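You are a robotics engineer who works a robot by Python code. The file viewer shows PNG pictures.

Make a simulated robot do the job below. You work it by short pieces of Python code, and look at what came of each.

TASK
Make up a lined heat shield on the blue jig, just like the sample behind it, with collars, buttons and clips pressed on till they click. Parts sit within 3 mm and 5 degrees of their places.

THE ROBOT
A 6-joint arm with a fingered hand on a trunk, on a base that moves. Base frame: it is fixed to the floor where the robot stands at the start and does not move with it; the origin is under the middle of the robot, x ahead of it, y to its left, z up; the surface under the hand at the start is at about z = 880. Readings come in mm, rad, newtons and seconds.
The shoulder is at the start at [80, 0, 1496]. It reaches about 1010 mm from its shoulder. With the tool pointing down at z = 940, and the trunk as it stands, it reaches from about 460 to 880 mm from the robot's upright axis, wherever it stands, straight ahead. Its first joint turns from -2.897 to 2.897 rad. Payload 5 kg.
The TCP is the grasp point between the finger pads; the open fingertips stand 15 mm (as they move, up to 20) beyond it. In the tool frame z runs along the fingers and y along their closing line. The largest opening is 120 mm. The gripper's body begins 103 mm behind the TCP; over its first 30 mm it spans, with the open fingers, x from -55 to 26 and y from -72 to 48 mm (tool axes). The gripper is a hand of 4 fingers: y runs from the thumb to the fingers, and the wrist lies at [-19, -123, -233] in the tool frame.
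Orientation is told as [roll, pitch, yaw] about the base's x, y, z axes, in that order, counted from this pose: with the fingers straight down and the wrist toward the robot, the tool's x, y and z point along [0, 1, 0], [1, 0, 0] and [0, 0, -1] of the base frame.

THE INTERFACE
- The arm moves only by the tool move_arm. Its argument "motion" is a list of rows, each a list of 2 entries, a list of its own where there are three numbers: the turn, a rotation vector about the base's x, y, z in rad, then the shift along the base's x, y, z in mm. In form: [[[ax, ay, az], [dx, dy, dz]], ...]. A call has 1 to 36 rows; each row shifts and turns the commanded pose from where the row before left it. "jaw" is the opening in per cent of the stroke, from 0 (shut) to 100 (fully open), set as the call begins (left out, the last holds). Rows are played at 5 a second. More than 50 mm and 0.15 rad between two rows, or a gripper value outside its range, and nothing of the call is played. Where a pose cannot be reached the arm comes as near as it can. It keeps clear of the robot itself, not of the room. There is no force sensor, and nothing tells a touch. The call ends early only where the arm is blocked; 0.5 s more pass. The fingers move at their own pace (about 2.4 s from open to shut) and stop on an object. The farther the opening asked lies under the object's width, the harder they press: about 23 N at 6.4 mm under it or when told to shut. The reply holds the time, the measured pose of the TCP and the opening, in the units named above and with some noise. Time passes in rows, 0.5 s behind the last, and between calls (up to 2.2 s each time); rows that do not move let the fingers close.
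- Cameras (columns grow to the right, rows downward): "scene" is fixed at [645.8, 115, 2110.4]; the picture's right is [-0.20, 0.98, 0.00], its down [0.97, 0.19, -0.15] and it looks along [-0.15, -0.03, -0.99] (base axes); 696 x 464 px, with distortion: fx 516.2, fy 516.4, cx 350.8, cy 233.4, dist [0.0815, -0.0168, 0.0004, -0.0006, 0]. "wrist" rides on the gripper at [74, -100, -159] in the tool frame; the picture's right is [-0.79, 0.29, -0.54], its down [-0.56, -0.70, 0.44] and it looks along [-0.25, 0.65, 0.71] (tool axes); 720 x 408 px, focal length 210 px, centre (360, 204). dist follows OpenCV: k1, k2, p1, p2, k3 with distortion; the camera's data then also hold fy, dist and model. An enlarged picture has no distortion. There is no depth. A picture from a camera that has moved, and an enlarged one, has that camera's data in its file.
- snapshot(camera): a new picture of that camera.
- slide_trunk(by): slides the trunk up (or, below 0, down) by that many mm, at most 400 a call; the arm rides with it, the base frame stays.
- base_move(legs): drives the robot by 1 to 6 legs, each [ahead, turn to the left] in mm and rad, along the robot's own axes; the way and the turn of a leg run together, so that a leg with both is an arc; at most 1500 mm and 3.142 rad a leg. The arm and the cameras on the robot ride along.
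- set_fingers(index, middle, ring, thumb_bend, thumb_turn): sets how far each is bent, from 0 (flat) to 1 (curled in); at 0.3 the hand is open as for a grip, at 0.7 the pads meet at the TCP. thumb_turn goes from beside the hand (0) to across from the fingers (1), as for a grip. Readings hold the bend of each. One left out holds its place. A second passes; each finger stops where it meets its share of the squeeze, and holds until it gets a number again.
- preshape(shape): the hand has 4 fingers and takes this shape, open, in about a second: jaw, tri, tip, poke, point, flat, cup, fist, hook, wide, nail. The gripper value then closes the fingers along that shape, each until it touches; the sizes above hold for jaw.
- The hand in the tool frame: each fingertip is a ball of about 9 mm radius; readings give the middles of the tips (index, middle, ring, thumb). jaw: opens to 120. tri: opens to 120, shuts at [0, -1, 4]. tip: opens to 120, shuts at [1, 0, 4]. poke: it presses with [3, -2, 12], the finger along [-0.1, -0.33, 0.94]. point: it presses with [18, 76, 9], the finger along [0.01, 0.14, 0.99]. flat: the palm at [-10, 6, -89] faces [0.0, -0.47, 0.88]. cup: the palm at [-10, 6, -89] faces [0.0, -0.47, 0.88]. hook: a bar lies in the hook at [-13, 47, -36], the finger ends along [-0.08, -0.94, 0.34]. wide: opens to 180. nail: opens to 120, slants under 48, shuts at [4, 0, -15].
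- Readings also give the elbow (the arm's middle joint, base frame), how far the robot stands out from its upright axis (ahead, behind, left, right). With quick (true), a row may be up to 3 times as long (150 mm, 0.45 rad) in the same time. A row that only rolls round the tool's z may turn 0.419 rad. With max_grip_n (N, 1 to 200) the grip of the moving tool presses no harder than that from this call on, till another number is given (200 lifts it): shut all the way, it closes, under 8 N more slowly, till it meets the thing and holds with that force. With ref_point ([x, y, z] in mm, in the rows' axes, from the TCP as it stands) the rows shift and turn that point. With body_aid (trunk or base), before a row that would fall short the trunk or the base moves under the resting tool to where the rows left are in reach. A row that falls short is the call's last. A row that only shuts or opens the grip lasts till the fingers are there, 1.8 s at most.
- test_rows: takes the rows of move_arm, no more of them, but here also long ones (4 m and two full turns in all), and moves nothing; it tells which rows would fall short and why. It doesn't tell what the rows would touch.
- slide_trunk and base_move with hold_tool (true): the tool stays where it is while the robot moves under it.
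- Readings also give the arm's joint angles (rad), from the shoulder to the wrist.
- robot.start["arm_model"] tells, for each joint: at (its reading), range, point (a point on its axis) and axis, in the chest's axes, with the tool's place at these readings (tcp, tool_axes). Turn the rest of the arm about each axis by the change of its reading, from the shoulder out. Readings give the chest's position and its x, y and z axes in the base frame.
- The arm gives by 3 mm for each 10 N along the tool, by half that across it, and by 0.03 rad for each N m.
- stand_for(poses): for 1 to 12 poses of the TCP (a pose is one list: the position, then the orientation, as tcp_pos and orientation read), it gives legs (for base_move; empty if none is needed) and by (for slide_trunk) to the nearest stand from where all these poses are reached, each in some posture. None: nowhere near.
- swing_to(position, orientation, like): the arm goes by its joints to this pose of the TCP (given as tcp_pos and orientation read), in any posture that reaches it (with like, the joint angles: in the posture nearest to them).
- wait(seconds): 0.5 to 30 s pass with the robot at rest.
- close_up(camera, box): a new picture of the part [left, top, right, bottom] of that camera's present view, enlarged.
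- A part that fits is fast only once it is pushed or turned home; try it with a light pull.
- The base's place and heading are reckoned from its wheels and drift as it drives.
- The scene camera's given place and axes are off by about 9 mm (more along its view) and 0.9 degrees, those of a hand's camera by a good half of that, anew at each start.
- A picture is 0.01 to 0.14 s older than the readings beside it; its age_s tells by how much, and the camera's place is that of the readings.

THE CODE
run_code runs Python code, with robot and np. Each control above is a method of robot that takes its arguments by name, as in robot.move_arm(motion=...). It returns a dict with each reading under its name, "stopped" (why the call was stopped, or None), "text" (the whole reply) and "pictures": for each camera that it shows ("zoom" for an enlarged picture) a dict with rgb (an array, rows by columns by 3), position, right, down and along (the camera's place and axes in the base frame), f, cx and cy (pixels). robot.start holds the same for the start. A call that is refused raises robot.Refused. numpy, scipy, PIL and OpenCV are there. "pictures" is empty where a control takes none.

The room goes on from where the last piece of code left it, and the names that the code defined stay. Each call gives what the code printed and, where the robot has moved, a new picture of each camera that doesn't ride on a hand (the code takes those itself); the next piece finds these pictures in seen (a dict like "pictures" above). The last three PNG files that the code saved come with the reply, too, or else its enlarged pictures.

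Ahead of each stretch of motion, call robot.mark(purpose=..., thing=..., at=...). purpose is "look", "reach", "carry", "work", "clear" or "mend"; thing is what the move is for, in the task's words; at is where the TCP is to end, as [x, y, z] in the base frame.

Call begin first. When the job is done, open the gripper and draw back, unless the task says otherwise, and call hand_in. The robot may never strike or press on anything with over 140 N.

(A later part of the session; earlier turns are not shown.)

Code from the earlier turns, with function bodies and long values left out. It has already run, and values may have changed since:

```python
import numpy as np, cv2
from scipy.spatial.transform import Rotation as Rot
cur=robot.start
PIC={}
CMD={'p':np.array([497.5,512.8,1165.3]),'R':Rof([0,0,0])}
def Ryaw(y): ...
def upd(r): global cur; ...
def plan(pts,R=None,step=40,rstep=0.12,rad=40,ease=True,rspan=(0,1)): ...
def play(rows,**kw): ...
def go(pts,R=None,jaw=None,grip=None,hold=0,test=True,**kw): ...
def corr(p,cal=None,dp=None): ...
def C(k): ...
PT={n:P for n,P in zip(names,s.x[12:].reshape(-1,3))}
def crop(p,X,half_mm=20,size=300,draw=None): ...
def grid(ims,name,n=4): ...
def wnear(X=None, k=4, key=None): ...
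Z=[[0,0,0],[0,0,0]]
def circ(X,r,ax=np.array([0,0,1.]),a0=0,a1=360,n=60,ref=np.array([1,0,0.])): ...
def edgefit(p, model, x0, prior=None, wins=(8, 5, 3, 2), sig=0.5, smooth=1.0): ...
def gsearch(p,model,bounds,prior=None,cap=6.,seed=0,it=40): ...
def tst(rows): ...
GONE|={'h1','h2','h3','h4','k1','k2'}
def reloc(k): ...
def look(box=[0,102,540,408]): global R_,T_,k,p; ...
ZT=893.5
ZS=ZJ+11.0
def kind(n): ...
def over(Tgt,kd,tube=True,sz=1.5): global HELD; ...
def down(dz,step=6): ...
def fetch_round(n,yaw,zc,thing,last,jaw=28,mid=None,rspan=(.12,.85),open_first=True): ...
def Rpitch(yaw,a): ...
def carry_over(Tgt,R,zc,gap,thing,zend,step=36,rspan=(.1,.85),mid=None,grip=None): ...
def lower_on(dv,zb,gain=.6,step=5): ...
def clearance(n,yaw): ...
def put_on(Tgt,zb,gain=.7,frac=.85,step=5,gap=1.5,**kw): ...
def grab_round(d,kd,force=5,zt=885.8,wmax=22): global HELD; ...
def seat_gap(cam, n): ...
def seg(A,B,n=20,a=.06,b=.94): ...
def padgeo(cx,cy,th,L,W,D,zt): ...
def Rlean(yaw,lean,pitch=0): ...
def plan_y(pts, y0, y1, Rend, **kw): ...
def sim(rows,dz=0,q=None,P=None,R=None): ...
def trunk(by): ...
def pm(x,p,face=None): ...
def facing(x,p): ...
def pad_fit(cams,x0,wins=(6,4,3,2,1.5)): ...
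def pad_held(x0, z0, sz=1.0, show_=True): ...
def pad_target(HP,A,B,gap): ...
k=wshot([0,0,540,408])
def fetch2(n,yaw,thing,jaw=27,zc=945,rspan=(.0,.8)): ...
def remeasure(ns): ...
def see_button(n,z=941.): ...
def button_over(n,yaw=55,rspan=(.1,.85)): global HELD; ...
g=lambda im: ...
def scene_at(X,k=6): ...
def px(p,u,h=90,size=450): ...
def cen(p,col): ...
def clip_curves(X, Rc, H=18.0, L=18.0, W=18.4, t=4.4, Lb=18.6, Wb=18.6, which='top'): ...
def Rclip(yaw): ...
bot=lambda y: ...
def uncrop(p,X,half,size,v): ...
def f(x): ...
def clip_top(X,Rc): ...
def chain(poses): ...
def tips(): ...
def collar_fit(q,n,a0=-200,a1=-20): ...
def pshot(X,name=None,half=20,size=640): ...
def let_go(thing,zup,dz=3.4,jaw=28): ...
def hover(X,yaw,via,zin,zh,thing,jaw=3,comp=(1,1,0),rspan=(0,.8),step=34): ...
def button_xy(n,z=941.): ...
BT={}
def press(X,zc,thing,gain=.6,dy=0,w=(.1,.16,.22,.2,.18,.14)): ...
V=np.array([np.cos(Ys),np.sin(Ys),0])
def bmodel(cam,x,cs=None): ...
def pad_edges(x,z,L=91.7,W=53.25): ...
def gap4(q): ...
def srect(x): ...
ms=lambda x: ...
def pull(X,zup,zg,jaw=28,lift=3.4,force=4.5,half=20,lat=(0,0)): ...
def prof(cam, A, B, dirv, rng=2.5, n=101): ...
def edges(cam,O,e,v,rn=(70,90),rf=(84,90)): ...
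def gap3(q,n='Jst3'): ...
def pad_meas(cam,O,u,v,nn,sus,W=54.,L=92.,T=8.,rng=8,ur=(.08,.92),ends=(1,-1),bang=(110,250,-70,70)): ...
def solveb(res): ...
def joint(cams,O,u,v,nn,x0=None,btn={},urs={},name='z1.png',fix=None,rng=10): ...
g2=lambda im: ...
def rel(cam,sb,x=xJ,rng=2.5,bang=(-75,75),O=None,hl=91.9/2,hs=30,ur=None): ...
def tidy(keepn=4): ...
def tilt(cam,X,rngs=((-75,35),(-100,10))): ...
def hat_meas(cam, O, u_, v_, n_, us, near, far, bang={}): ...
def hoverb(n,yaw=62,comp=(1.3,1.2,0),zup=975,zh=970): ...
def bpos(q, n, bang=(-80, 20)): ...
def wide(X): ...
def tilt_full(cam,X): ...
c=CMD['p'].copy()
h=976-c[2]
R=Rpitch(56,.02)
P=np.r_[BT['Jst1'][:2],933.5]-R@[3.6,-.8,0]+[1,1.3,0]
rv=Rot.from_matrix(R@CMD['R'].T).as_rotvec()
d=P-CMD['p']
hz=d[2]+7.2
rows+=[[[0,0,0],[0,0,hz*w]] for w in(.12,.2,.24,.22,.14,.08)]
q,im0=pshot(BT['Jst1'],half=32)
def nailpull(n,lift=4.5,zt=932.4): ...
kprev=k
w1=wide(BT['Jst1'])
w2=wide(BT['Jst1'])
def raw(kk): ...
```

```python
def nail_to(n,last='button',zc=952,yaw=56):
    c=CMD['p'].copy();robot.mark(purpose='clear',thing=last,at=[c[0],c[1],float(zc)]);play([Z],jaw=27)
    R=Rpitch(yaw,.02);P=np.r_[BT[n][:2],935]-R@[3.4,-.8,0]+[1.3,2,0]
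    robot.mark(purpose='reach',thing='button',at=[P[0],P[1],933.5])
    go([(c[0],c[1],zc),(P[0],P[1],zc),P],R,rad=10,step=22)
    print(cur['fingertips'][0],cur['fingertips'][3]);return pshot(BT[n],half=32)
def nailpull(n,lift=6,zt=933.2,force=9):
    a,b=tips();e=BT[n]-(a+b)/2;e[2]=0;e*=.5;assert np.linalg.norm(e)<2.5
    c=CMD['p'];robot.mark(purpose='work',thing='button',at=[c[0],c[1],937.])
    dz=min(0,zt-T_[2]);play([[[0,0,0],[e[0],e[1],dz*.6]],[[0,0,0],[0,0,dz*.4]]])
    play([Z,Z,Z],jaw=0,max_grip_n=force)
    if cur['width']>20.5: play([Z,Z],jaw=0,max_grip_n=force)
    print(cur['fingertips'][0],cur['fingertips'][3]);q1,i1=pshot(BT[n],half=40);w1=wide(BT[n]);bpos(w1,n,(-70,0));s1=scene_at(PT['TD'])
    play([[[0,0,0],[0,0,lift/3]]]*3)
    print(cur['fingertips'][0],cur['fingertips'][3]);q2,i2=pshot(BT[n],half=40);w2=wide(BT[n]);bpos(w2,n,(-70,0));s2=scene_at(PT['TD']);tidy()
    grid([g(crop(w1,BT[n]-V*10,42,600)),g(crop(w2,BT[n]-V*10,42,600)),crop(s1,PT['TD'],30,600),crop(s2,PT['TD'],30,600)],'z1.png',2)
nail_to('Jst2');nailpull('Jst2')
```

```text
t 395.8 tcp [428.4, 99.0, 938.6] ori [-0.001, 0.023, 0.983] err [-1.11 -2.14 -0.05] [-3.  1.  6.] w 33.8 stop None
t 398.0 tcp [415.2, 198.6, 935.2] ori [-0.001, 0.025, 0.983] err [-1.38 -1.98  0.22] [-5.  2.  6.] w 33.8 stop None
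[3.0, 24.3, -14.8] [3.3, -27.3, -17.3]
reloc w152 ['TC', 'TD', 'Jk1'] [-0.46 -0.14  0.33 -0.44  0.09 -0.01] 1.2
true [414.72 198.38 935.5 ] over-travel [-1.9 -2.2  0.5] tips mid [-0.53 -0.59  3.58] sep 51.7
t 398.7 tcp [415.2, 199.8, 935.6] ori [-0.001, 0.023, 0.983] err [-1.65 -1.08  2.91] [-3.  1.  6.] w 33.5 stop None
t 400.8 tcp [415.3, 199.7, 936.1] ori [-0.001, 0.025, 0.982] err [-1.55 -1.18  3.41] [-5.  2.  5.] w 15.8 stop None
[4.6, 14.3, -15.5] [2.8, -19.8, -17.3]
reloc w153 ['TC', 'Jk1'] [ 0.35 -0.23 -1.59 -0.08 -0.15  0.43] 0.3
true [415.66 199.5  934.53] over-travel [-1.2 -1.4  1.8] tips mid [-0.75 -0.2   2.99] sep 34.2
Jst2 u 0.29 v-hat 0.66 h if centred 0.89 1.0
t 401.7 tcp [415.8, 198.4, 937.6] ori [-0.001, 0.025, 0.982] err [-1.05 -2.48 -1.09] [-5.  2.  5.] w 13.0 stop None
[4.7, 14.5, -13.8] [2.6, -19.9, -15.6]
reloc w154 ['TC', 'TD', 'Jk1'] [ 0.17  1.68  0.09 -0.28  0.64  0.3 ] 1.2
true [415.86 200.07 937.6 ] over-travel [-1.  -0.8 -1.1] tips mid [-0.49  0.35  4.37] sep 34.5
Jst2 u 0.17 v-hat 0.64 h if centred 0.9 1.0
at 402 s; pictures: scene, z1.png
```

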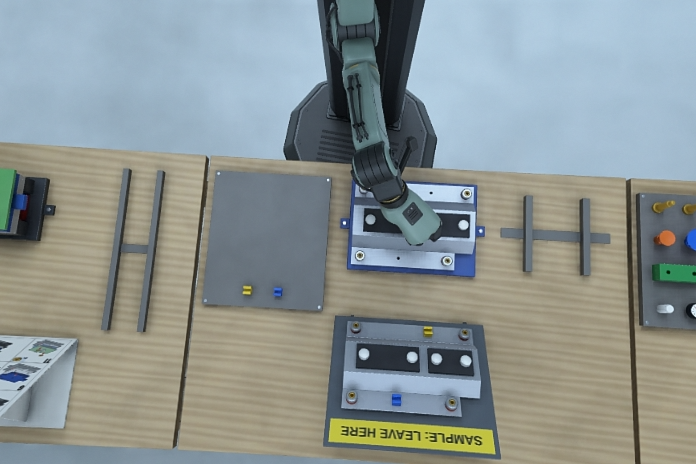

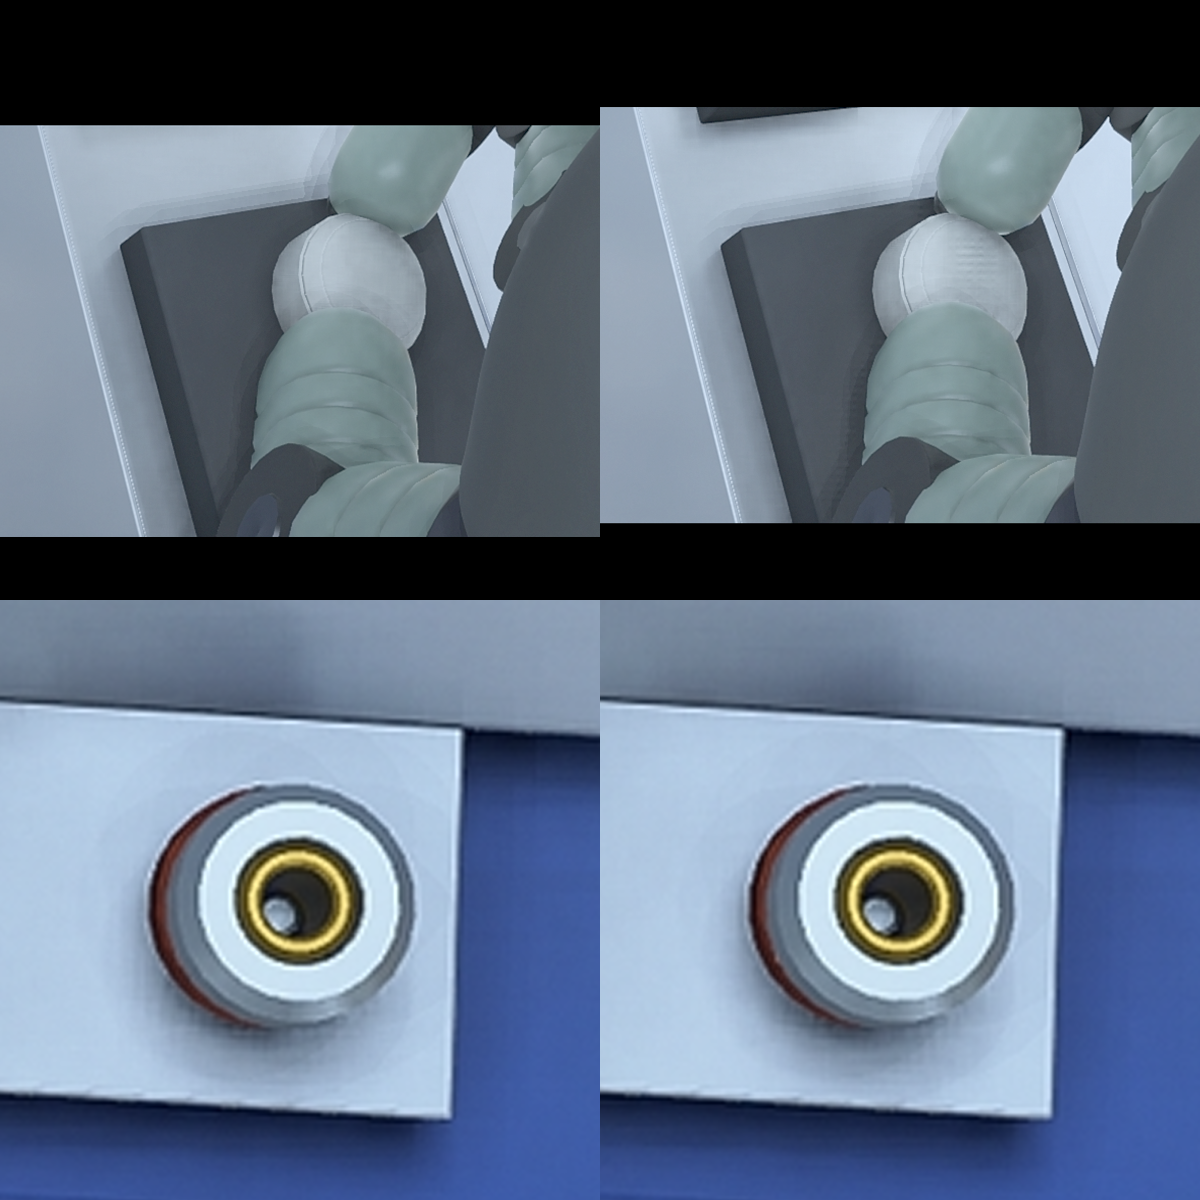

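```python
nail_to('Jst3');nailpull('Jst3',lift=6,zt=933.0)
```

```text
t 403.2 tcp [415.1, 199.7, 940.0] ori [-0.001, 0.023, 0.983] err [-1.75 -1.18  1.31] [-3.  1.  6.] w 33.3 stop None
t 404.9 tcp [408.2, 248.4, 935.6] ori [-0.001, 0.023, 0.983] err [-2.09 -2.49  0.62] [-3.  1.  6.] w 33.3 stop None
[3.1, 24.7, -14.9] [2.7, -27.5, -16.6]
reloc w155 ['Jk1'] [-0.02  0.19  0.68 -0.03 -0.4  -0.05] 0.1
true [408.24 248.58 936.33] over-travel [-2.  -2.3  1.3] tips mid [-0.49 -0.8   4.1 ] sep 52.2
t 405.4 tcp [409.3, 248.0, 934.5] ori [0.0, 0.021, 0.983] err [-1.23 -3.29  2.84] [-1.  1.  6.] w 33.6 stop None
t 407.7 tcp [409.2, 248.1, 934.3] ori [0.0, 0.021, 0.983] err [-1.33 -3.19  2.64] [-1.  1.  6.] w 16.8 stop None
[4.9, 15.8, -15.2] [2.4, -20.2, -17.9]
reloc w156 ['Jk1'] [ 0.01  1.38 -0.38  0.21 -0.36 -0.  ] 0.1
true [409.27 249.52 933.96] over-travel [-1.3 -1.8  2.3] tips mid [-0.52 -0.14  2.56] sep 36.2
Jst3 u 0.33 v-hat 1.44 h if centred 1.94 1.0
t 408.8 tcp [410.5, 250.1, 938.1] ori [0.002, 0.024, 0.983] err [-0.03 -1.19  0.44] [-2.  4.  6.] w 13.5 stop None
[4.6, 15.0, -13.4] [2.4, -20.2, -17.9]
reloc w157 ['Jk1'] [-0.84 -0.61 -0.02 -0.23 -0.01 -0.04] 0.1
true [409.66 249.45 938.07] over-travel [-0.9 -1.8  0.4] tips mid [-0.18 -0.61  5.78] sep 35.6
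Jst3 u 0.23 v-hat 1.54 h if centred 2.15 1.0
at 409 s; pictures: scene, z1.png
```

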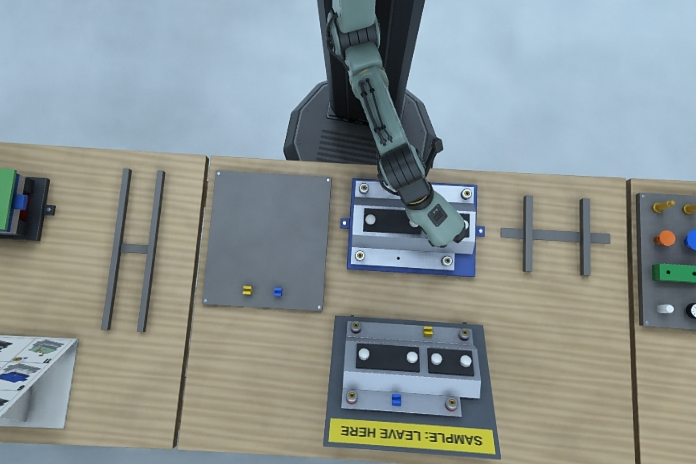

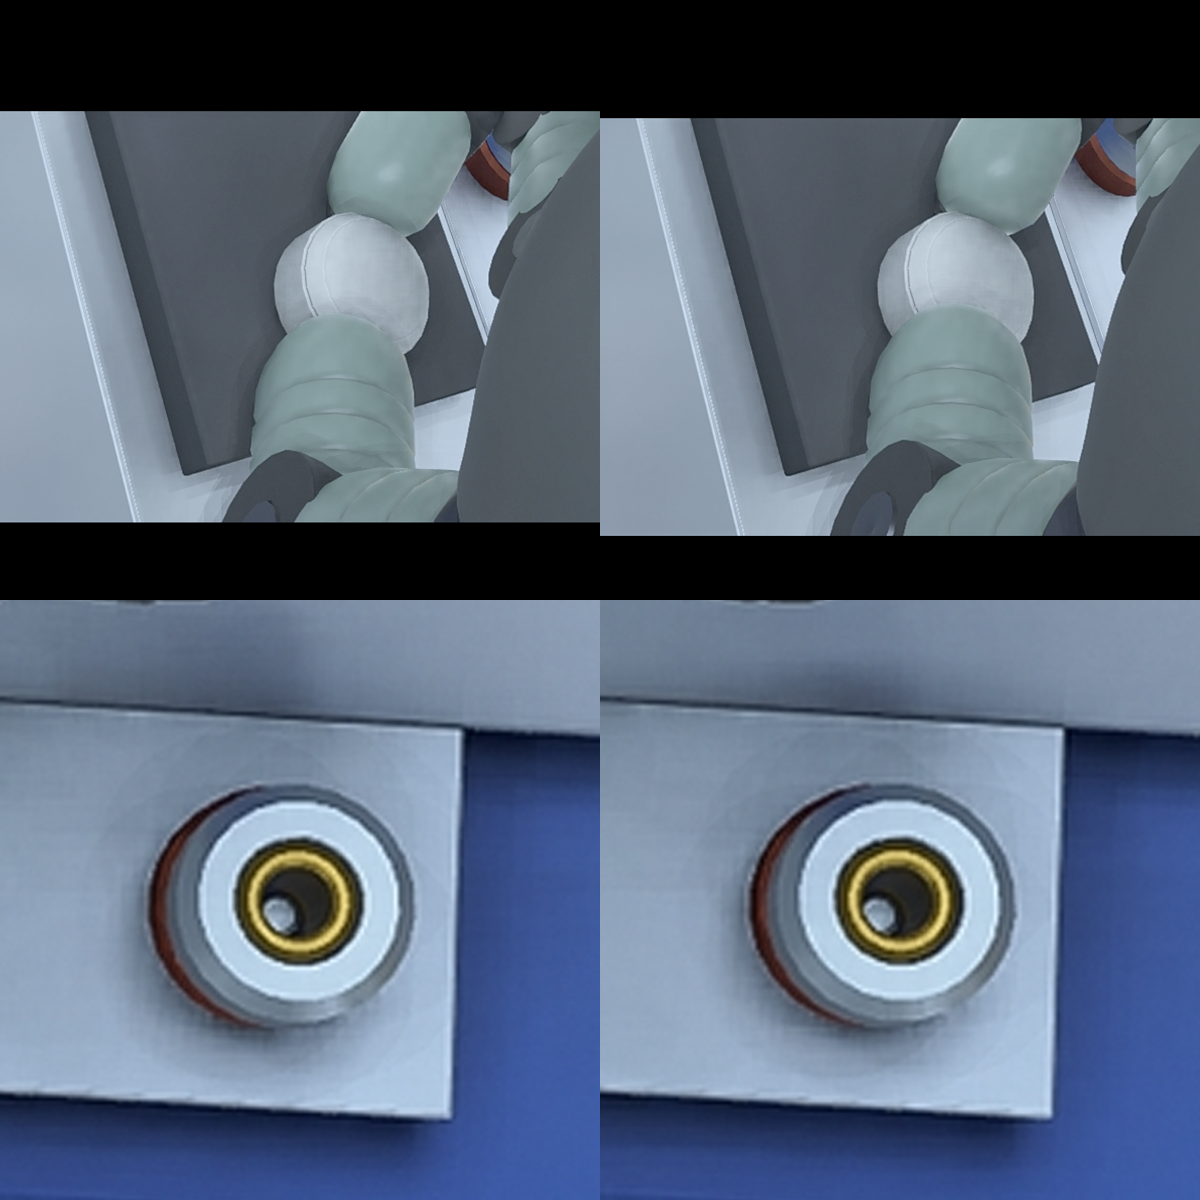

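```python
c=CMD['p'].copy();robot.mark(purpose='clear',thing='button',at=[440.,205.,982.])
play([Z],jaw=27)
go([(c[0],c[1],962),(445,200,982)],Ryaw(64),rad=18,step=30,rspan=(.35,1))
upd(robot.preshape(shape='tip'))
def to_clip(n,via,jaw=27,rspan=(0,.8),comp=(1.3,1.5,0)):
    R=Ryaw(94);P=PT[n]-R@[1.0,-.6,0]+comp
    robot.mark(purpose='reach',thing='clip',at=[P[0],P[1],910.5])
    go(list(via)+[(P[0],P[1],950),(P[0],P[1],914)],R,rad=30,step=40,rspan=rspan,jaw=jaw,grip=200)
    print(cur['fingertips'][0],cur['fingertips'][3]);GONE.add(n)
    q,im=pshot(PT[n]+[0,0,12],half=32);tidy();return q,im
q,im=to_clip('kb',[(560,30,982)]);grid([im],'z1.png',1)
remeasure(['Jk1','Jk2','TA','TB','TC','TD'])
```

```text
t 410.2 tcp [409.7, 248.0, 939.1] ori [0.002, 0.023, 0.983] err [-0.83 -3.29  1.44] [-1.  3.  6.] w 32.8 stop None
t 411.9 tcp [444.7, 198.7, 983.2] ori [0.005, 0.003, 1.117] err [-0.3 -1.3  1.2] [-1.  6. -0.] w 33.1 stop None
t 412.8 tcp [444.6, 198.6, 983.2] ori [0.003, 0.005, 1.117] err [-0.4 -1.4  1.2] [-3.  5. -0.] w 114.8 stop None
t 415.7 tcp [626.3, -80.1, 913.6] ori [0.005, 0.002, 1.641] err [-0.31 -2.47 -0.4 ] [-2.  5.  0.] w 30.5 stop None
[1.3, 25.1, 5.3] [0.3, -26.0, 3.7]
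reloc w158 ['tsNR'] [ 0.89 -0.17 -0.35 -0.1  -0.4  -0.24] 0.1
true [627.28 -80.3  913.26] over-travel [ 0.7 -2.7 -0.7] tips mid [ 2.14 -1.01  3.27] sep 51.1
Jk1 [327.67 228.75 906.55] [-0.35 -0.57  0.  ] 3.53 0.94
Jk2 [495.43 179.92 906.55] [-0.15 -0.2   0.  ] 3.49 0.96
TA [349.07  70.92 924.45] [-0.3  0.   0. ] 4.19 1.0
TB [318.16 308.84 924.45] [-0.19 -0.2   0.  ] 4.17 0.94
TC [507.7   91.5  924.45] [-0.61 -0.37  0.  ] 4.16 1.0
TD [481.98 289.93 924.45] [ 0.1  -0.11  0.  ] 4.15 0.96
at 416 s; pictures: scene, z1.png
```

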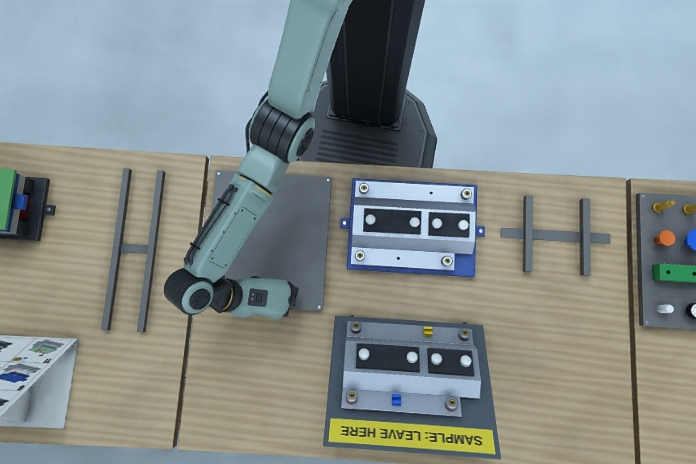

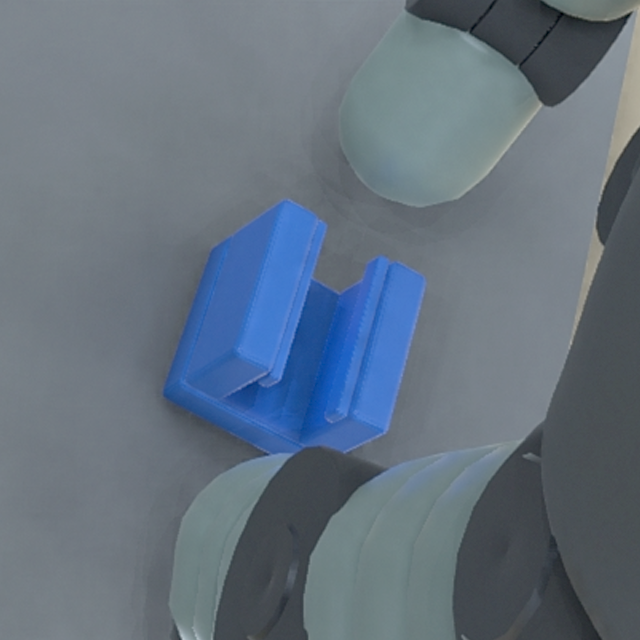

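```python
KS=np.array([15.3,8.85,8.6,8.95,3.3,14.2,4.7])  # H, half length of walls, half width of walls, half base, lip v, lip w, wall inner v
def clip_w(X,Rc,S=None,ends=True):
    H,Lw,Ww,Bb,lv,lw,wi=KS if S is None else S
    P=lambda u,v,w:np.array(X)+Rc@np.array([u,v,w],float);L=lambda a,b,n=14:np.linspace(P(*a),P(*b),n)
    c=[L((-7.5,Bb,.3),(7.5,Bb,.3),18),L((-7.5,-Ww,H),(7.5,-Ww,H),18),L((-7.5,Ww,H),(7.5,Ww,H),14),L((-6.5,lv,lw),(7,lv,lw),14),L((-6,-lv,lw),(7,-lv,lw),12),
       L((Lw,Ww,5.5),(Lw,Ww,H-1),12),L((Lw,Ww-.8,H),(Lw,wi+.5,H),6),L((Lw,-Ww+.8,H),(Lw,-wi-.5,H),6)]
    if ends:c+=[L((-Bb,8,.3),(-Bb,0,.3),10),L((-Lw,Ww-.8,H),(-Lw,wi+.5,H),6),L((-Lw,-Ww+.8,H),(-Lw,-wi-.5,H),6)]
    else:c+=[L((-Bb,8.2,.3),(-Bb,5.5,.3),5)]
    return c
m=lambda x:clip_w([x[0],x[1],ZT],Rclip(x[2]))
x,_=gsearch(q,m,[(PT['kb'][0]-2.5,PT['kb'][0]+2.5),(PT['kb'][1]-2.5,PT['kb'][1]+2.5),(3,12)],it=20);print(x)
m2=lambda x:clip_w([x[0],x[1],ZT],Rclip(x[2]),x[3:])
x,ql,_=edgefit(q,m2,np.r_[x,KS],prior=lambda x:(x[3:]-KS)/.3,wins=(3,2,1.5));print(x,ql);KS=x[3:].copy()
Xc=np.r_[x[:2],ZT];a,b=tips();print('clip in tool',R_.T@(Xc-T_),'tips mid - clip',(a+b)/2-Xc)
grid([g(crop(q,PT['kb']+[0,0,8],20,700,[(np.vstack(m2(x)),(255,0,0))]))],'z1.png',1)
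```

```text
[624.39 -80.27   7.79]
[624.42 -80.18   7.49  15.21   8.84   8.85   9.12   3.28  14.46   4.7 ] 1.0
clip in tool [ 2.75  0.36 19.78] tips mid - clip [ 2.07 -0.63 15.27]
at 416 s; pictures: z1.png
```

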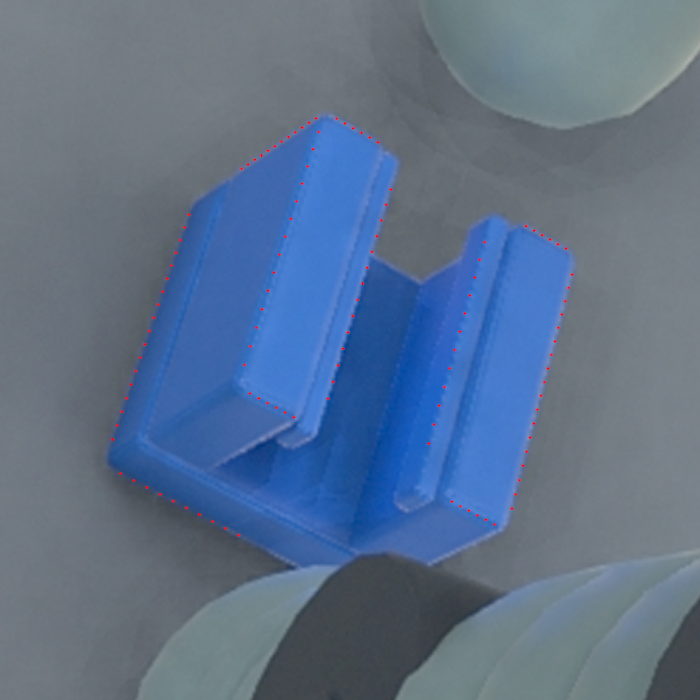

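```python
def clip_pose(z0,sz=1.,draw=None,name='z1.png',yaw0=3.5):
    # pose of the held clip: underside middle in tool axes, and its turn against the tool
    q=wnear(key=k,X=T_-[0,0,9],k=6);t,R=T_,R_
    Rb=np.array([[0,1,0],[1,0,0],[0,0,-1.]])   # u=tool y, v=tool x, w=-tool z
    def geo(x):return t+R@x[:3],R@Rb@Rot.from_rotvec(np.radians(x[3:6])).as_matrix()
    m=lambda x:clip_w(*geo(x),ends=False)
    ft=np.array(cur['fingertips']);mid=(ft[0]+ft[3])/2
    def pr(x):
        X,Rc=geo(x);G=R.T@(X+Rc[:,2]*12-t)
        return np.array([(G[0]-mid[0])/1.5,(G[1]-mid[1])/1.2,(x[2]-z0)/sz,x[3]/8,x[4]/8,(x[5]-yaw0)/8])*2
    x,_=gsearch(q,m,[(mid[0]-4,mid[0]+4),(mid[1]-4,mid[1]+4),(z0-2,z0+2),(-14,14),(-14,14),(-8,14)],lambda x:pr(x)/2,it=45,cap=4)
    x,ql,E=edgefit(q,m,x,prior=pr,wins=(2,1.5));X,Rc=geo(x)
    print('clip in tool',x.round(2),'mid',mid,'q',round(ql,2),'| bottom',X.round(2),'axis',(Rc[:,2]*100).round(1),'yaw',round(np.degrees(np.arctan2(Rc[1,0],Rc[0,0]))-90,2))
    grid([g(crop(q,t-[0,0,12],26,700,[(np.vstack(m(x)),(255,0,0))]+(draw or [])))],name,1);return x,X,Rc
def grab_clip(Xc,force=7):
    e=R_@(R_.T@(Xc-T_)-[1.0,-.6,0]);e[2]=0;e*=.8;dz=910.2-T_[2]
    play([[[0,0,0],[e[0]*.7,e[1]*.7,dz*.5]],[[0,0,0],[e[0]*.3,e[1]*.3,dz*.5]]])
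    play([Z,Z,Z,Z],jaw=0,max_grip_n=force)
    if cur['width']>17: play([Z,Z],jaw=0,max_grip_n=force)
    print(cur['fingertips'][0],cur['fingertips'][3]);look([0,0,540,408]);tidy();print(T_)
    return clip_pose(T_[2]-ZT,sz=.7)
HK,Xk,Rk=grab_clip(Xc)
```

```text
t 416.5 tcp [625.5, -79.2, 911.7] ori [0.003, 0.002, 1.641] err [ 0.41 -2.19  0.76] [-2.  3.  0.] w 30.5 stop None
t 418.5 tcp [625.4, -79.2, 911.6] ori [0.003, 0.002, 1.641] err [ 0.31 -2.19  0.66] [-2.  3.  0.] w 11.3 stop None
[2.0, 12.7, 4.1] [0.2, -17.4, 3.3]
reloc w159 ['tsNR'] [-0.2  -0.18 -0.11 -0.4  -0.07  0.44] 0.1
[625.16 -79.41 911.45]
clip in tool [ 0.84 -0.73 17.16 -0.62  0.57  4.04] mid [ 1.1  -2.35  3.7 ] q 0.9 | bottom [624.33 -80.24 894.3 ] axis [ -0.9   1.1 100. ] yaw 8.08
at 419 s; pictures: scene, z1.png
```

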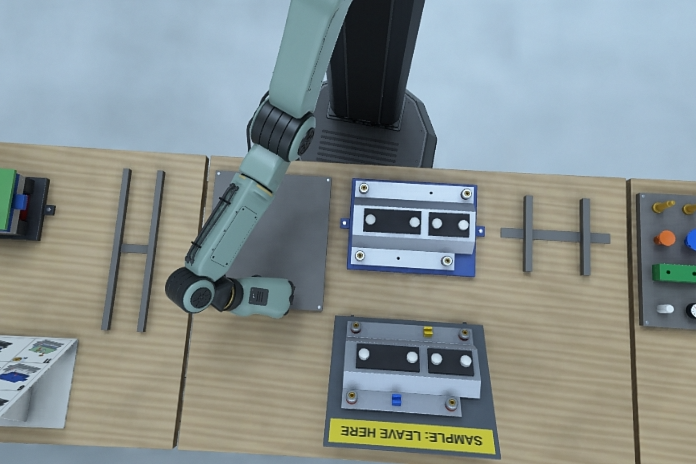

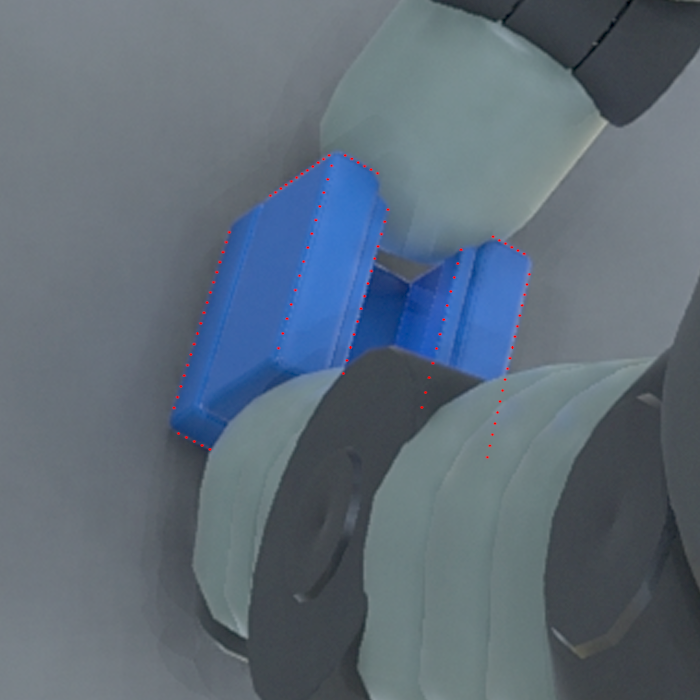

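```python
def carry_clip(n,via,gap=14,comp=(1,1.6,0),zc=962):
    R=Ryaw(94+7.47-yk);P=PT[n]+[0,0,gap]-R@HK[:3]+comp;c=CMD['p'].copy()
    robot.mark(purpose='carry',thing='clip',at=[P[0],P[1],float(P[2]-gap)])
    rows=[[[0,0,0],[0,0,d]] for d in(3,6,8,10)]
    sv=CMD['p'].copy();CMD['p']=sv+[0,0,27]
    rows+=plan([(c[0],c[1],zc)]+list(via)+[(P[0],P[1],zc),P],R,rad=25,step=36,rspan=(.1,.85));CMD['p']=sv
    t=tst(rows);assert t=='OK',t
    play(rows);print(cur['fingertips'][0],cur['fingertips'][3])
def over_hole(n,sz=1.):
    global HK,Xk,Rk
    look([0,0,540,408]);tidy();print('true',T_,T_-CMD['p'])
    HK,Xk,Rk=clip_pose(HK[2],sz=sz,draw=[(circ(PT[n],3.5,n=24),(255,255,0))]);print('move by',PT[n]-Xk)
yk=8.08
carry_clip('Jk2',[(560,90,962)]);over_hole('Jk2')
```

```text
t 422.2 tcp [495.4, 181.3, 939.8] ori [0.004, -0.001, 1.633] err [-1.82 -1.    2.09] [1. 4. 3.] w 10.2 stop None
[2.0, 12.7, 4.1] [-0.1, -17.4, 3.8]
reloc w160 ['TA', 'TC', 'Jk1'] [-0.58  0.53 -1.64 -1.39 -0.91 -0.37] 1.6
true [495.   181.59 938.08] [-2.22 -0.71  0.37]
clip in tool [ 1.15 -1.2  16.94 -1.04  0.1   2.89] mid [ 0.95 -2.35  3.95] q 0.9 | bottom [493.88 180.31 921.14] axis [ -1.5   0.1 100. ] yaw 6.43
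move by [  1.55  -0.39 -14.59]
at 422 s; pictures: scene, z1.png
```

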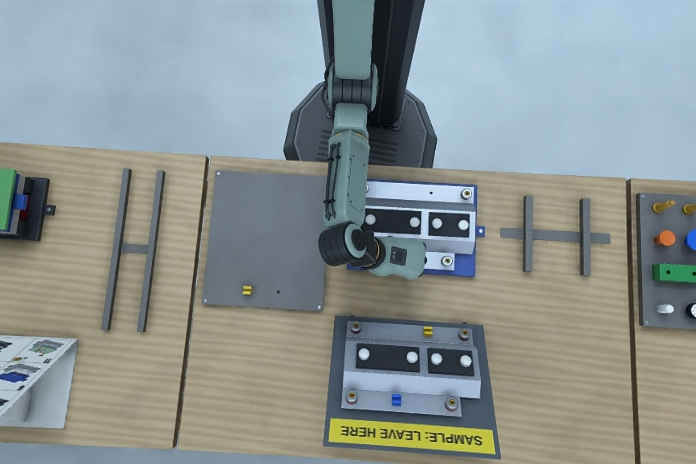

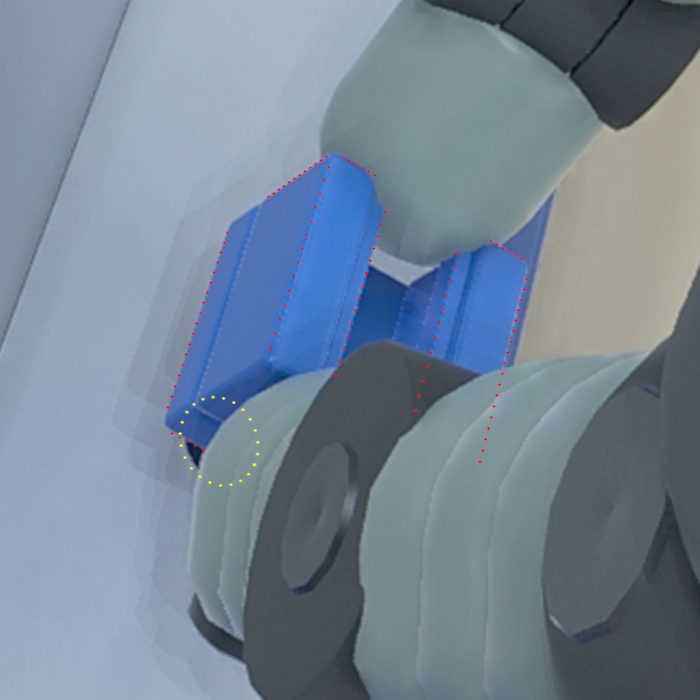

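```python
def clip_step(n,gap,gain=.75,rows_n=2,rot=True):
    yaw=np.degrees(np.arctan2(Rk[1,0],Rk[0,0]))-90
    rv=np.cross(Rk[:,2],[0,0,1.])*.8+np.array([0,0,np.radians(7.47-yaw)*.8])
    if not rot or np.linalg.norm(rv)<.012:rv*=0
    dR=Rot.from_rotvec(rv).as_matrix();S=Xk-Rk[:,2]*6
    Sn=np.r_[S[:2]+gain*(PT[n][:2]-S[:2]),PT[n][2]+gap-6];d=Sn+dR@(T_-S)-T_
    return [[(rv/rows_n).tolist(),(d/rows_n).tolist()]]*rows_n
play(clip_step('Jk2',10.5));over_hole('Jk2')
```

```text
t 423.1 tcp [497.0, 180.9, 935.2] ori [0.011, -0.001, 1.643] err [-1.57 -1.11  1.6 ] [-0. -1. -1.] w 10.1 stop None
reloc w161 ['TA', 'TB', 'TC', 'Jk1'] [-0.13  0.76 -1.29 -1.25 -0.59 -1.11] 2.2
true [497.07 181.39 933.82] [-1.5  -0.62  0.22]
clip in tool [ 1.03 -0.96 17.37 -0.74  0.32  3.03] mid [ 0.95 -2.35  3.95] q 0.91 | bottom [495.93 180.35 916.47] axis [ -0.3   0.5 100. ] yaw 7.1
move by [-0.5  -0.42 -9.92]
at 423 s; pictures: scene, z1.png
```

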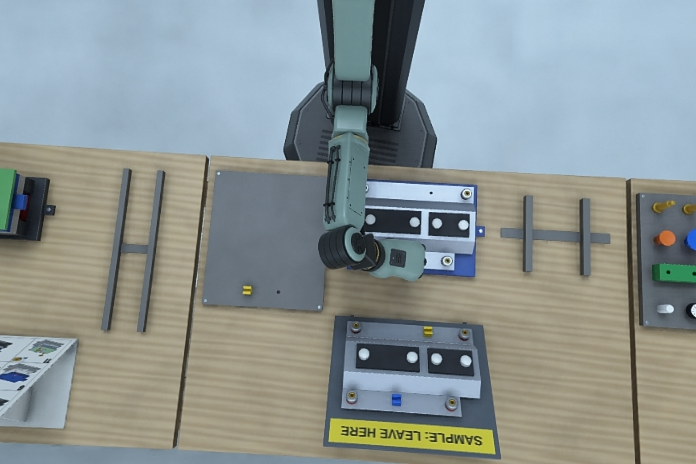

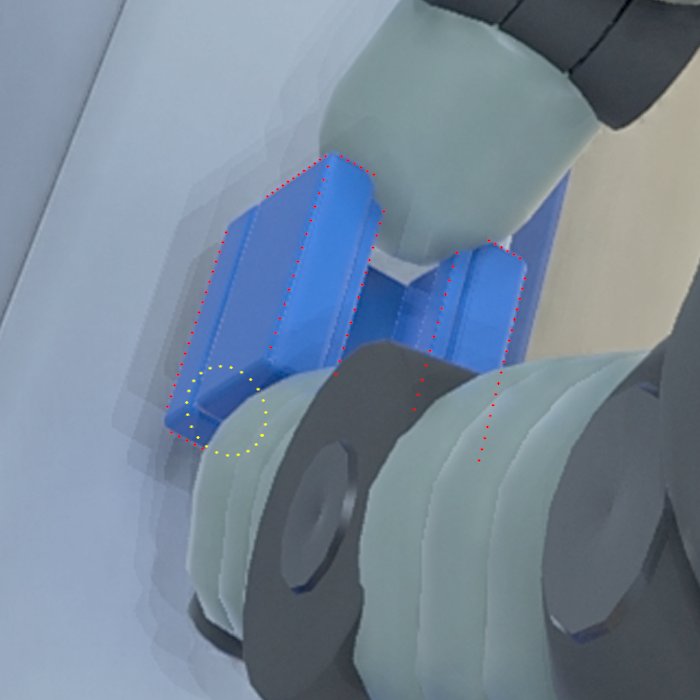

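```python
e=(PT['Jk2']-Xk)*.6
play([[[0,0,0],[e[0],e[1],-1.5]],[[0,0,0],[0,0,-2.5]],[[0,0,0],[0,0,-2.5]],[[0,0,0],[0,0,-2.]]])
print(cur['fingertips'][0],cur['fingertips'][3]);over_hole('Jk2',sz=1.5)
```

```text
t 424.1 tcp [498.0, 181.3, 925.3] ori [0.011, -0.001, 1.643] err [-0.27 -0.46  0.2 ] [-0. -1. -1.] w 10.2 stop None
[2.0, 12.7, 4.1] [-0.1, -17.4, 3.8]
reloc w162 ['TA', 'TC', 'Jk1'] [-1.   -0.09  0.7  -2.03 -0.42 -0.99] 1.6
true [497.17 180.82 925.82] [-1.1  -0.94  0.72]
clip in tool [ 0.93 -0.53 17.53 -0.62  0.24  3.1 ] mid [ 0.95 -2.35  3.95] q 0.91 | bottom [496.09 180.19 908.3 ] axis [ -0.1   0.5 100. ] yaw 7.18
move by [-0.67 -0.27 -1.75]
at 424 s; pictures: scene, z1.png
```

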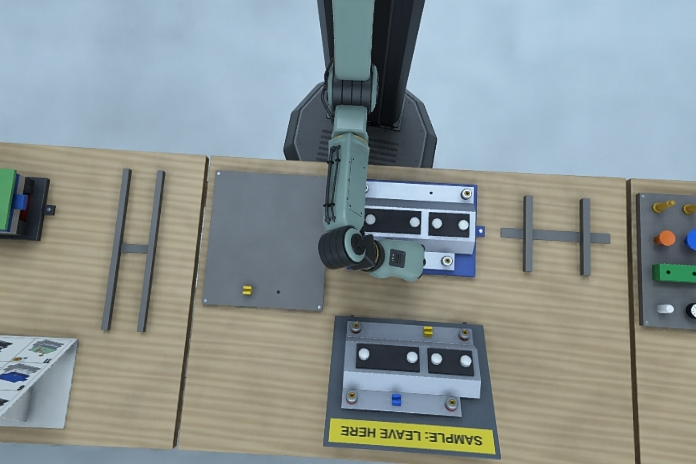

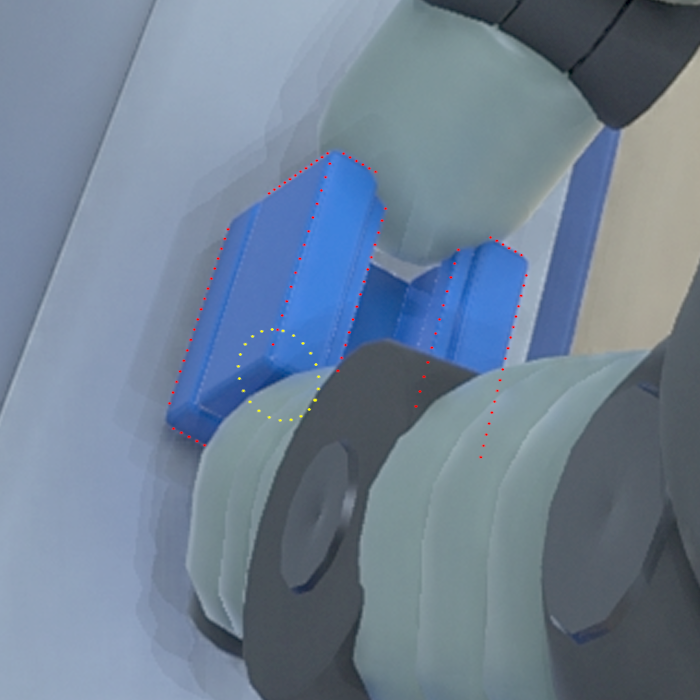

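```python
c=CMD['p'];robot.mark(purpose='work',thing='clip',at=[c[0],c[1],923.5])
play([Z,[[0,0,0],[-.2,-.1,-1.5]],[[0,0,0],[0,0,-2]],[[0,0,0],[0,0,-2]],[[0,0,0],[0,0,-2]]],jaw=0,max_grip_n=14)
print(cur['fingertips'][0],cur['fingertips'][3]);HK[2]-=.7;over_hole('Jk2',sz=1.5)
```

```text
t 425.6 tcp [499.2, 179.3, 924.2] ori [0.007, -0.005, 1.64] err [ 1.13 -2.36  6.6 ] [ 4. -5. -4.] w 9.1 stop None
[2.7, 8.8, 4.7] [0.8, -15.1, 3.4]
reloc w163 ['TA', 'TC', 'Jk1'] [-1.02  0.7  -1.07 -1.78 -0.56  0.3 ] 1.4
true [498.24 179.74 922.98] [ 0.17 -1.91  5.38]
clip in tool [ 2.27  1.34 16.11 -0.15 -4.37  4.62] mid [ 1.75 -3.15  4.05] q 0.67 | bottom [495.77 180.97 906.89] axis [ 1.3 -7.9 99.7] yaw 8.59
move by [-0.35 -1.04 -0.34]
at 426 s; pictures: scene, z1.png
```

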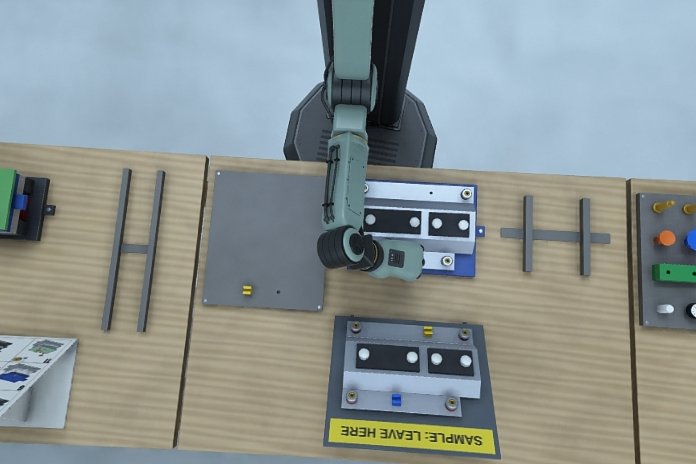

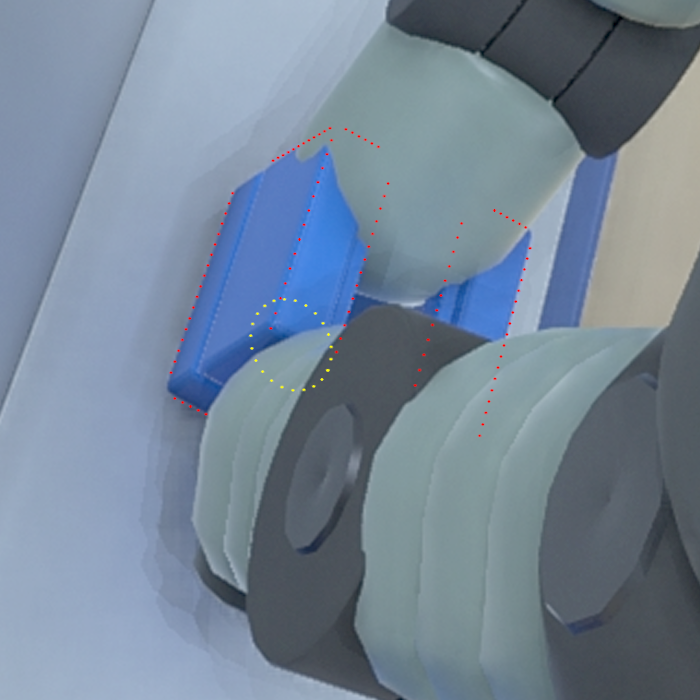

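```python
s1=scene_at(PT['TD']);wA=wide(PT['Jk2'])
play([[[0,0,0],[0,0,d]] for d in(3,2.5,2,1.5)],jaw=0,max_grip_n=7)
print(cur['fingertips'][0],cur['fingertips'][3]);over_hole('Jk2',sz=1.5)
s2=scene_at(PT['TD']);wB=wide(PT['Jk2'])
grid([g(crop(wA,PT['Jk2'],42,600)),g(crop(wB,PT['Jk2'],42,600)),crop(s1,PT['TD'],30,600),crop(s2,PT['TD'],30,600)],'z2.png',2)
```

```text
t 426.8 tcp [498.7, 180.2, 926.3] ori [0.01, 0.001, 1.64] err [ 0.63 -1.46 -0.3 ] [-2. -2. -4.] w 9.9 stop None
[2.8, 9.8, 3.7] [0.8, -15.1, 3.4]
reloc w164 ['TA', 'TC', 'Jk1'] [-1.28 -0.66 -1.17 -1.33 -0.01 -0.45] 4.0
true [497.47 179.3  924.99] [-0.6  -2.36 -1.61]
clip in tool [ 1.87  1.51 15.8  -1.78  0.67  2.71] mid [ 1.8  -2.65  3.55] q 0.71 | bottom [495.35 180.63 909.21] axis [ -2.2   1.2 100. ] yaw 6.65
move by [ 0.07 -0.71 -2.66]
at 427 s; pictures: scene, z1.png, z2.png
```

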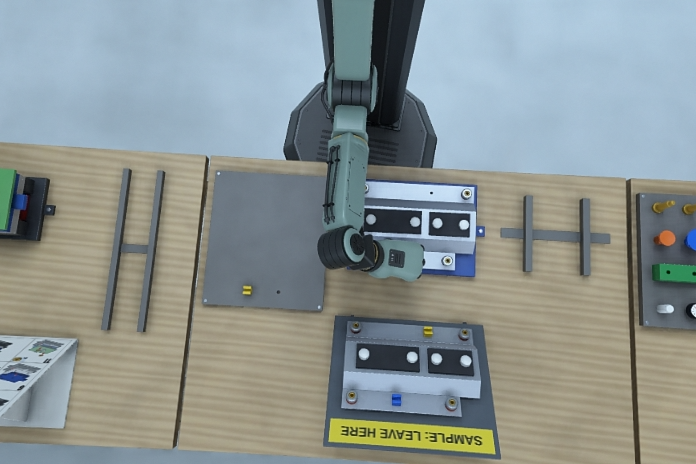

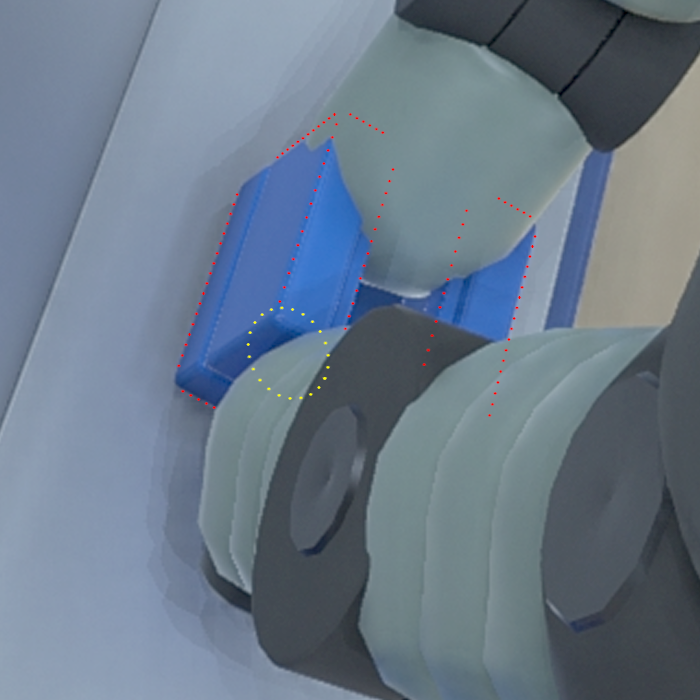

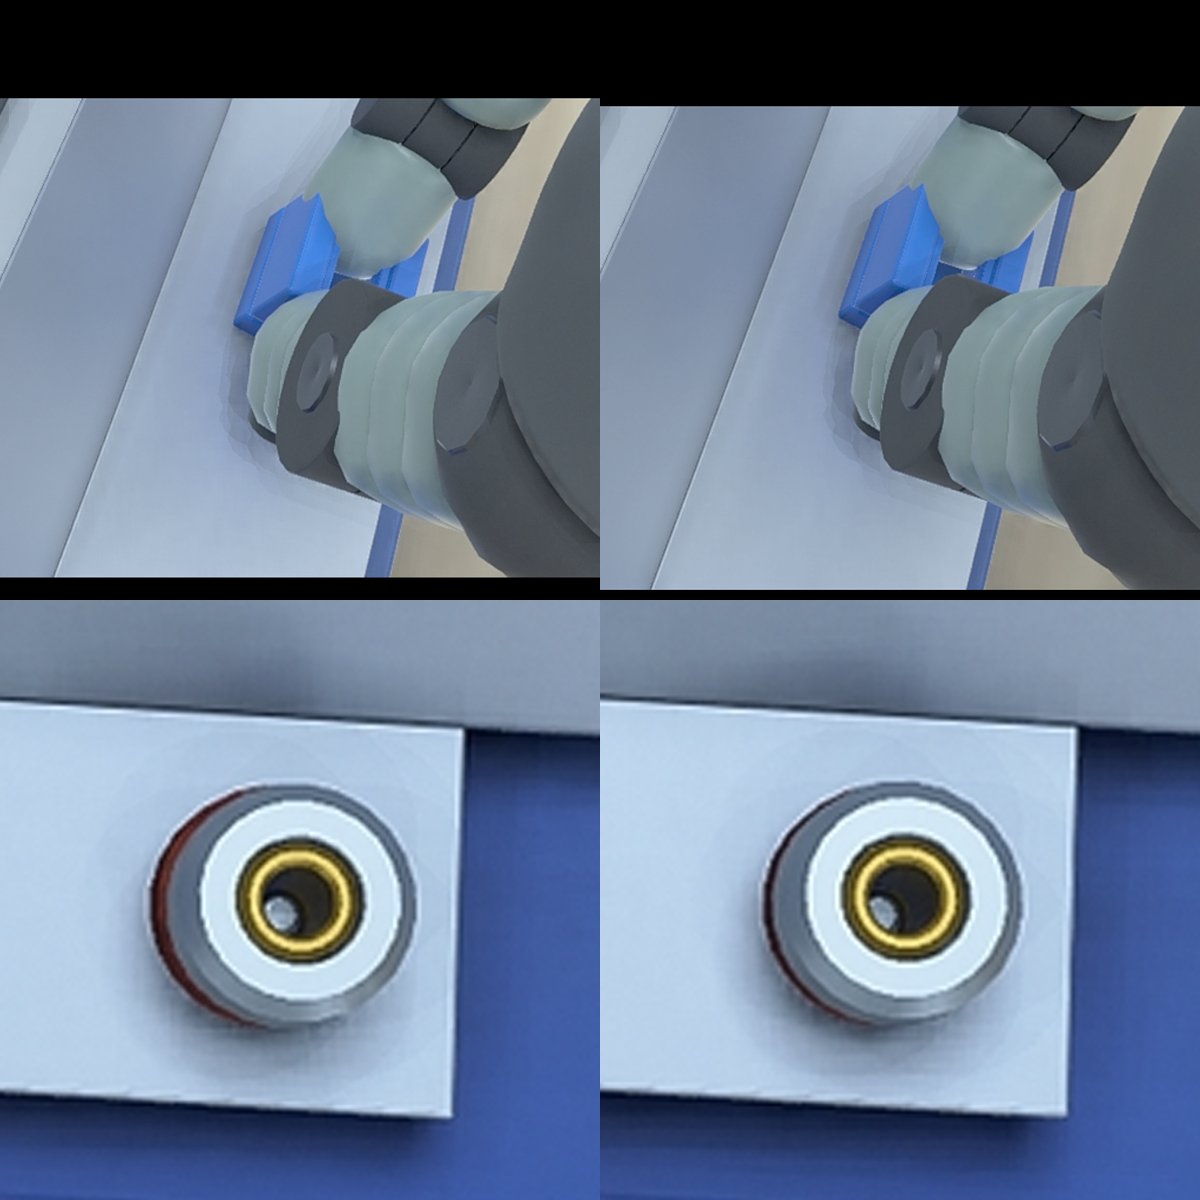

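```python
c=CMD['p'].copy();robot.mark(purpose='clear',thing='clip',at=[c[0],c[1],960.])
play([[[0,0,0],[0,0,-1.8]]]*2)
play([Z,Z],jaw=27,max_grip_n=200)
look([0,0,540,408]);qk=wnear(key=k,X=PT['Jk2']+[0,0,8],k=6)
def clip_on(qk,n):
    m=lambda x:clip_w([x[0],x[1],ZS+x[2]],Rclip(x[3])@Rot.from_rotvec(np.radians([x[4],x[5],0])).as_matrix())
    x0=np.r_[PT[n][:2],.5,7.47,0,0];pr=lambda x:(x-x0)/[.5,.5,1.5,5,5,5]
    x,_=gsearch(qk,m,[(x0[0]-2,x0[0]+2),(x0[1]-2,x0[1]+2),(-1,3),(0,15),(-6,6),(-6,6)],pr,it=35,cap=4);x,ql,_=edgefit(qk,m,x,prior=pr,wins=(2,1.5))
    print(n,'offset',(x[:2]-x0[:2]).round(2),'gap',x[2].round(2),'yaw',x[3].round(2),'tilt',x[4:].round(2),ql);return g(crop(qk,PT[n]+[0,0,8],22,600,[(np.vstack(m(x))[::2],(255,0,0))]))
i1=clip_on(qk,'Jk2')
c=CMD['p'].copy()
q,im=to_clip('ky',[(c[0],c[1],962),(560,70,962)],comp=(.3,2,0))
m=lambda x:clip_w([x[0],x[1],ZT],Rclip(x[2]))
x,_=gsearch(q,m,[(PT['ky'][0]-2.5,PT['ky'][0]+2.5),(PT['ky'][1]-2.5,PT['ky'][1]+2.5),(3,12)],it=20);x,ql,_=edgefit(q,m,x,wins=(2,1.5));print(x,ql)
Xc=np.r_[x[:2],ZT];print('clip in tool',R_.T@(Xc-T_))
remeasure(['Jk1','TA','TB','TC','TD']);sk=scene_at(PT['Jk2'])
grid([i1,g(crop(q,PT['ky']+[0,0,8],26,600,[(np.vstack(m(x)),(255,0,0))])),crop(sk,PT['Jk2']+[0,0,8],30,600)],'z1.png',3)
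```

```text
t 427.7 tcp [496.7, 179.2, 924.1] ori [0.009, 0.001, 1.64] err [-1.37 -2.46  1.1 ] [-2. -3. -4.] w 7.5 stop None
t 429.5 tcp [496.9, 179.8, 923.6] ori [0.01, 0.001, 1.642] err [-1.17 -1.86  0.6 ] [-2. -2. -2.] w 35.9 stop None
reloc w165 ['TA', 'TB', 'TC', 'Jk1'] [-0.35 -0.67 -0.7   0.2   0.18 -1.23] 10.7
Jk2 offset [0.52 2.13] gap 0.56 yaw 6.46 tilt [-0.03  0.46] 1.0
t 432.3 tcp [632.7, -149.5, 915.4] ori [0.007, -0.002, 1.643] err [-1.91 -2.86  1.4 ] [1. 7. 2.] w 35.1 stop None
[0.9, 26.1, 4.6] [-0.8, -26.9, 2.8]
reloc w166 ['tsFL'] [-0.27 -0.2  -0.05  0.32  0.01  0.19] 0.1
true [ 632.41 -149.64  915.38] over-travel [-2.2 -3.   1.4] tips mid [-0.99 -0.73  6.18] sep 53.1
[ 633.45 -148.88    7.71] 0.9508196721311475
clip in tool [-1.24  0.64 21.88]
Jk1 [327.75 230.45 906.55] [0.08 1.7  0.  ] 3.53 0.92
TA [349.09  71.04 924.45] [0.02 0.12 0.  ] 4.19 1.0
TB [318.16 309.16 924.45] [-0.01  0.32  0.  ] 4.17 0.97
TC [507.85  92.05 924.45] [0.15 0.55 0.  ] 4.15 1.0
TD [482.11 290.41 924.45] [0.13 0.48 0.  ] 4.15 0.99
at 432 s; pictures: scene, z1.png
```

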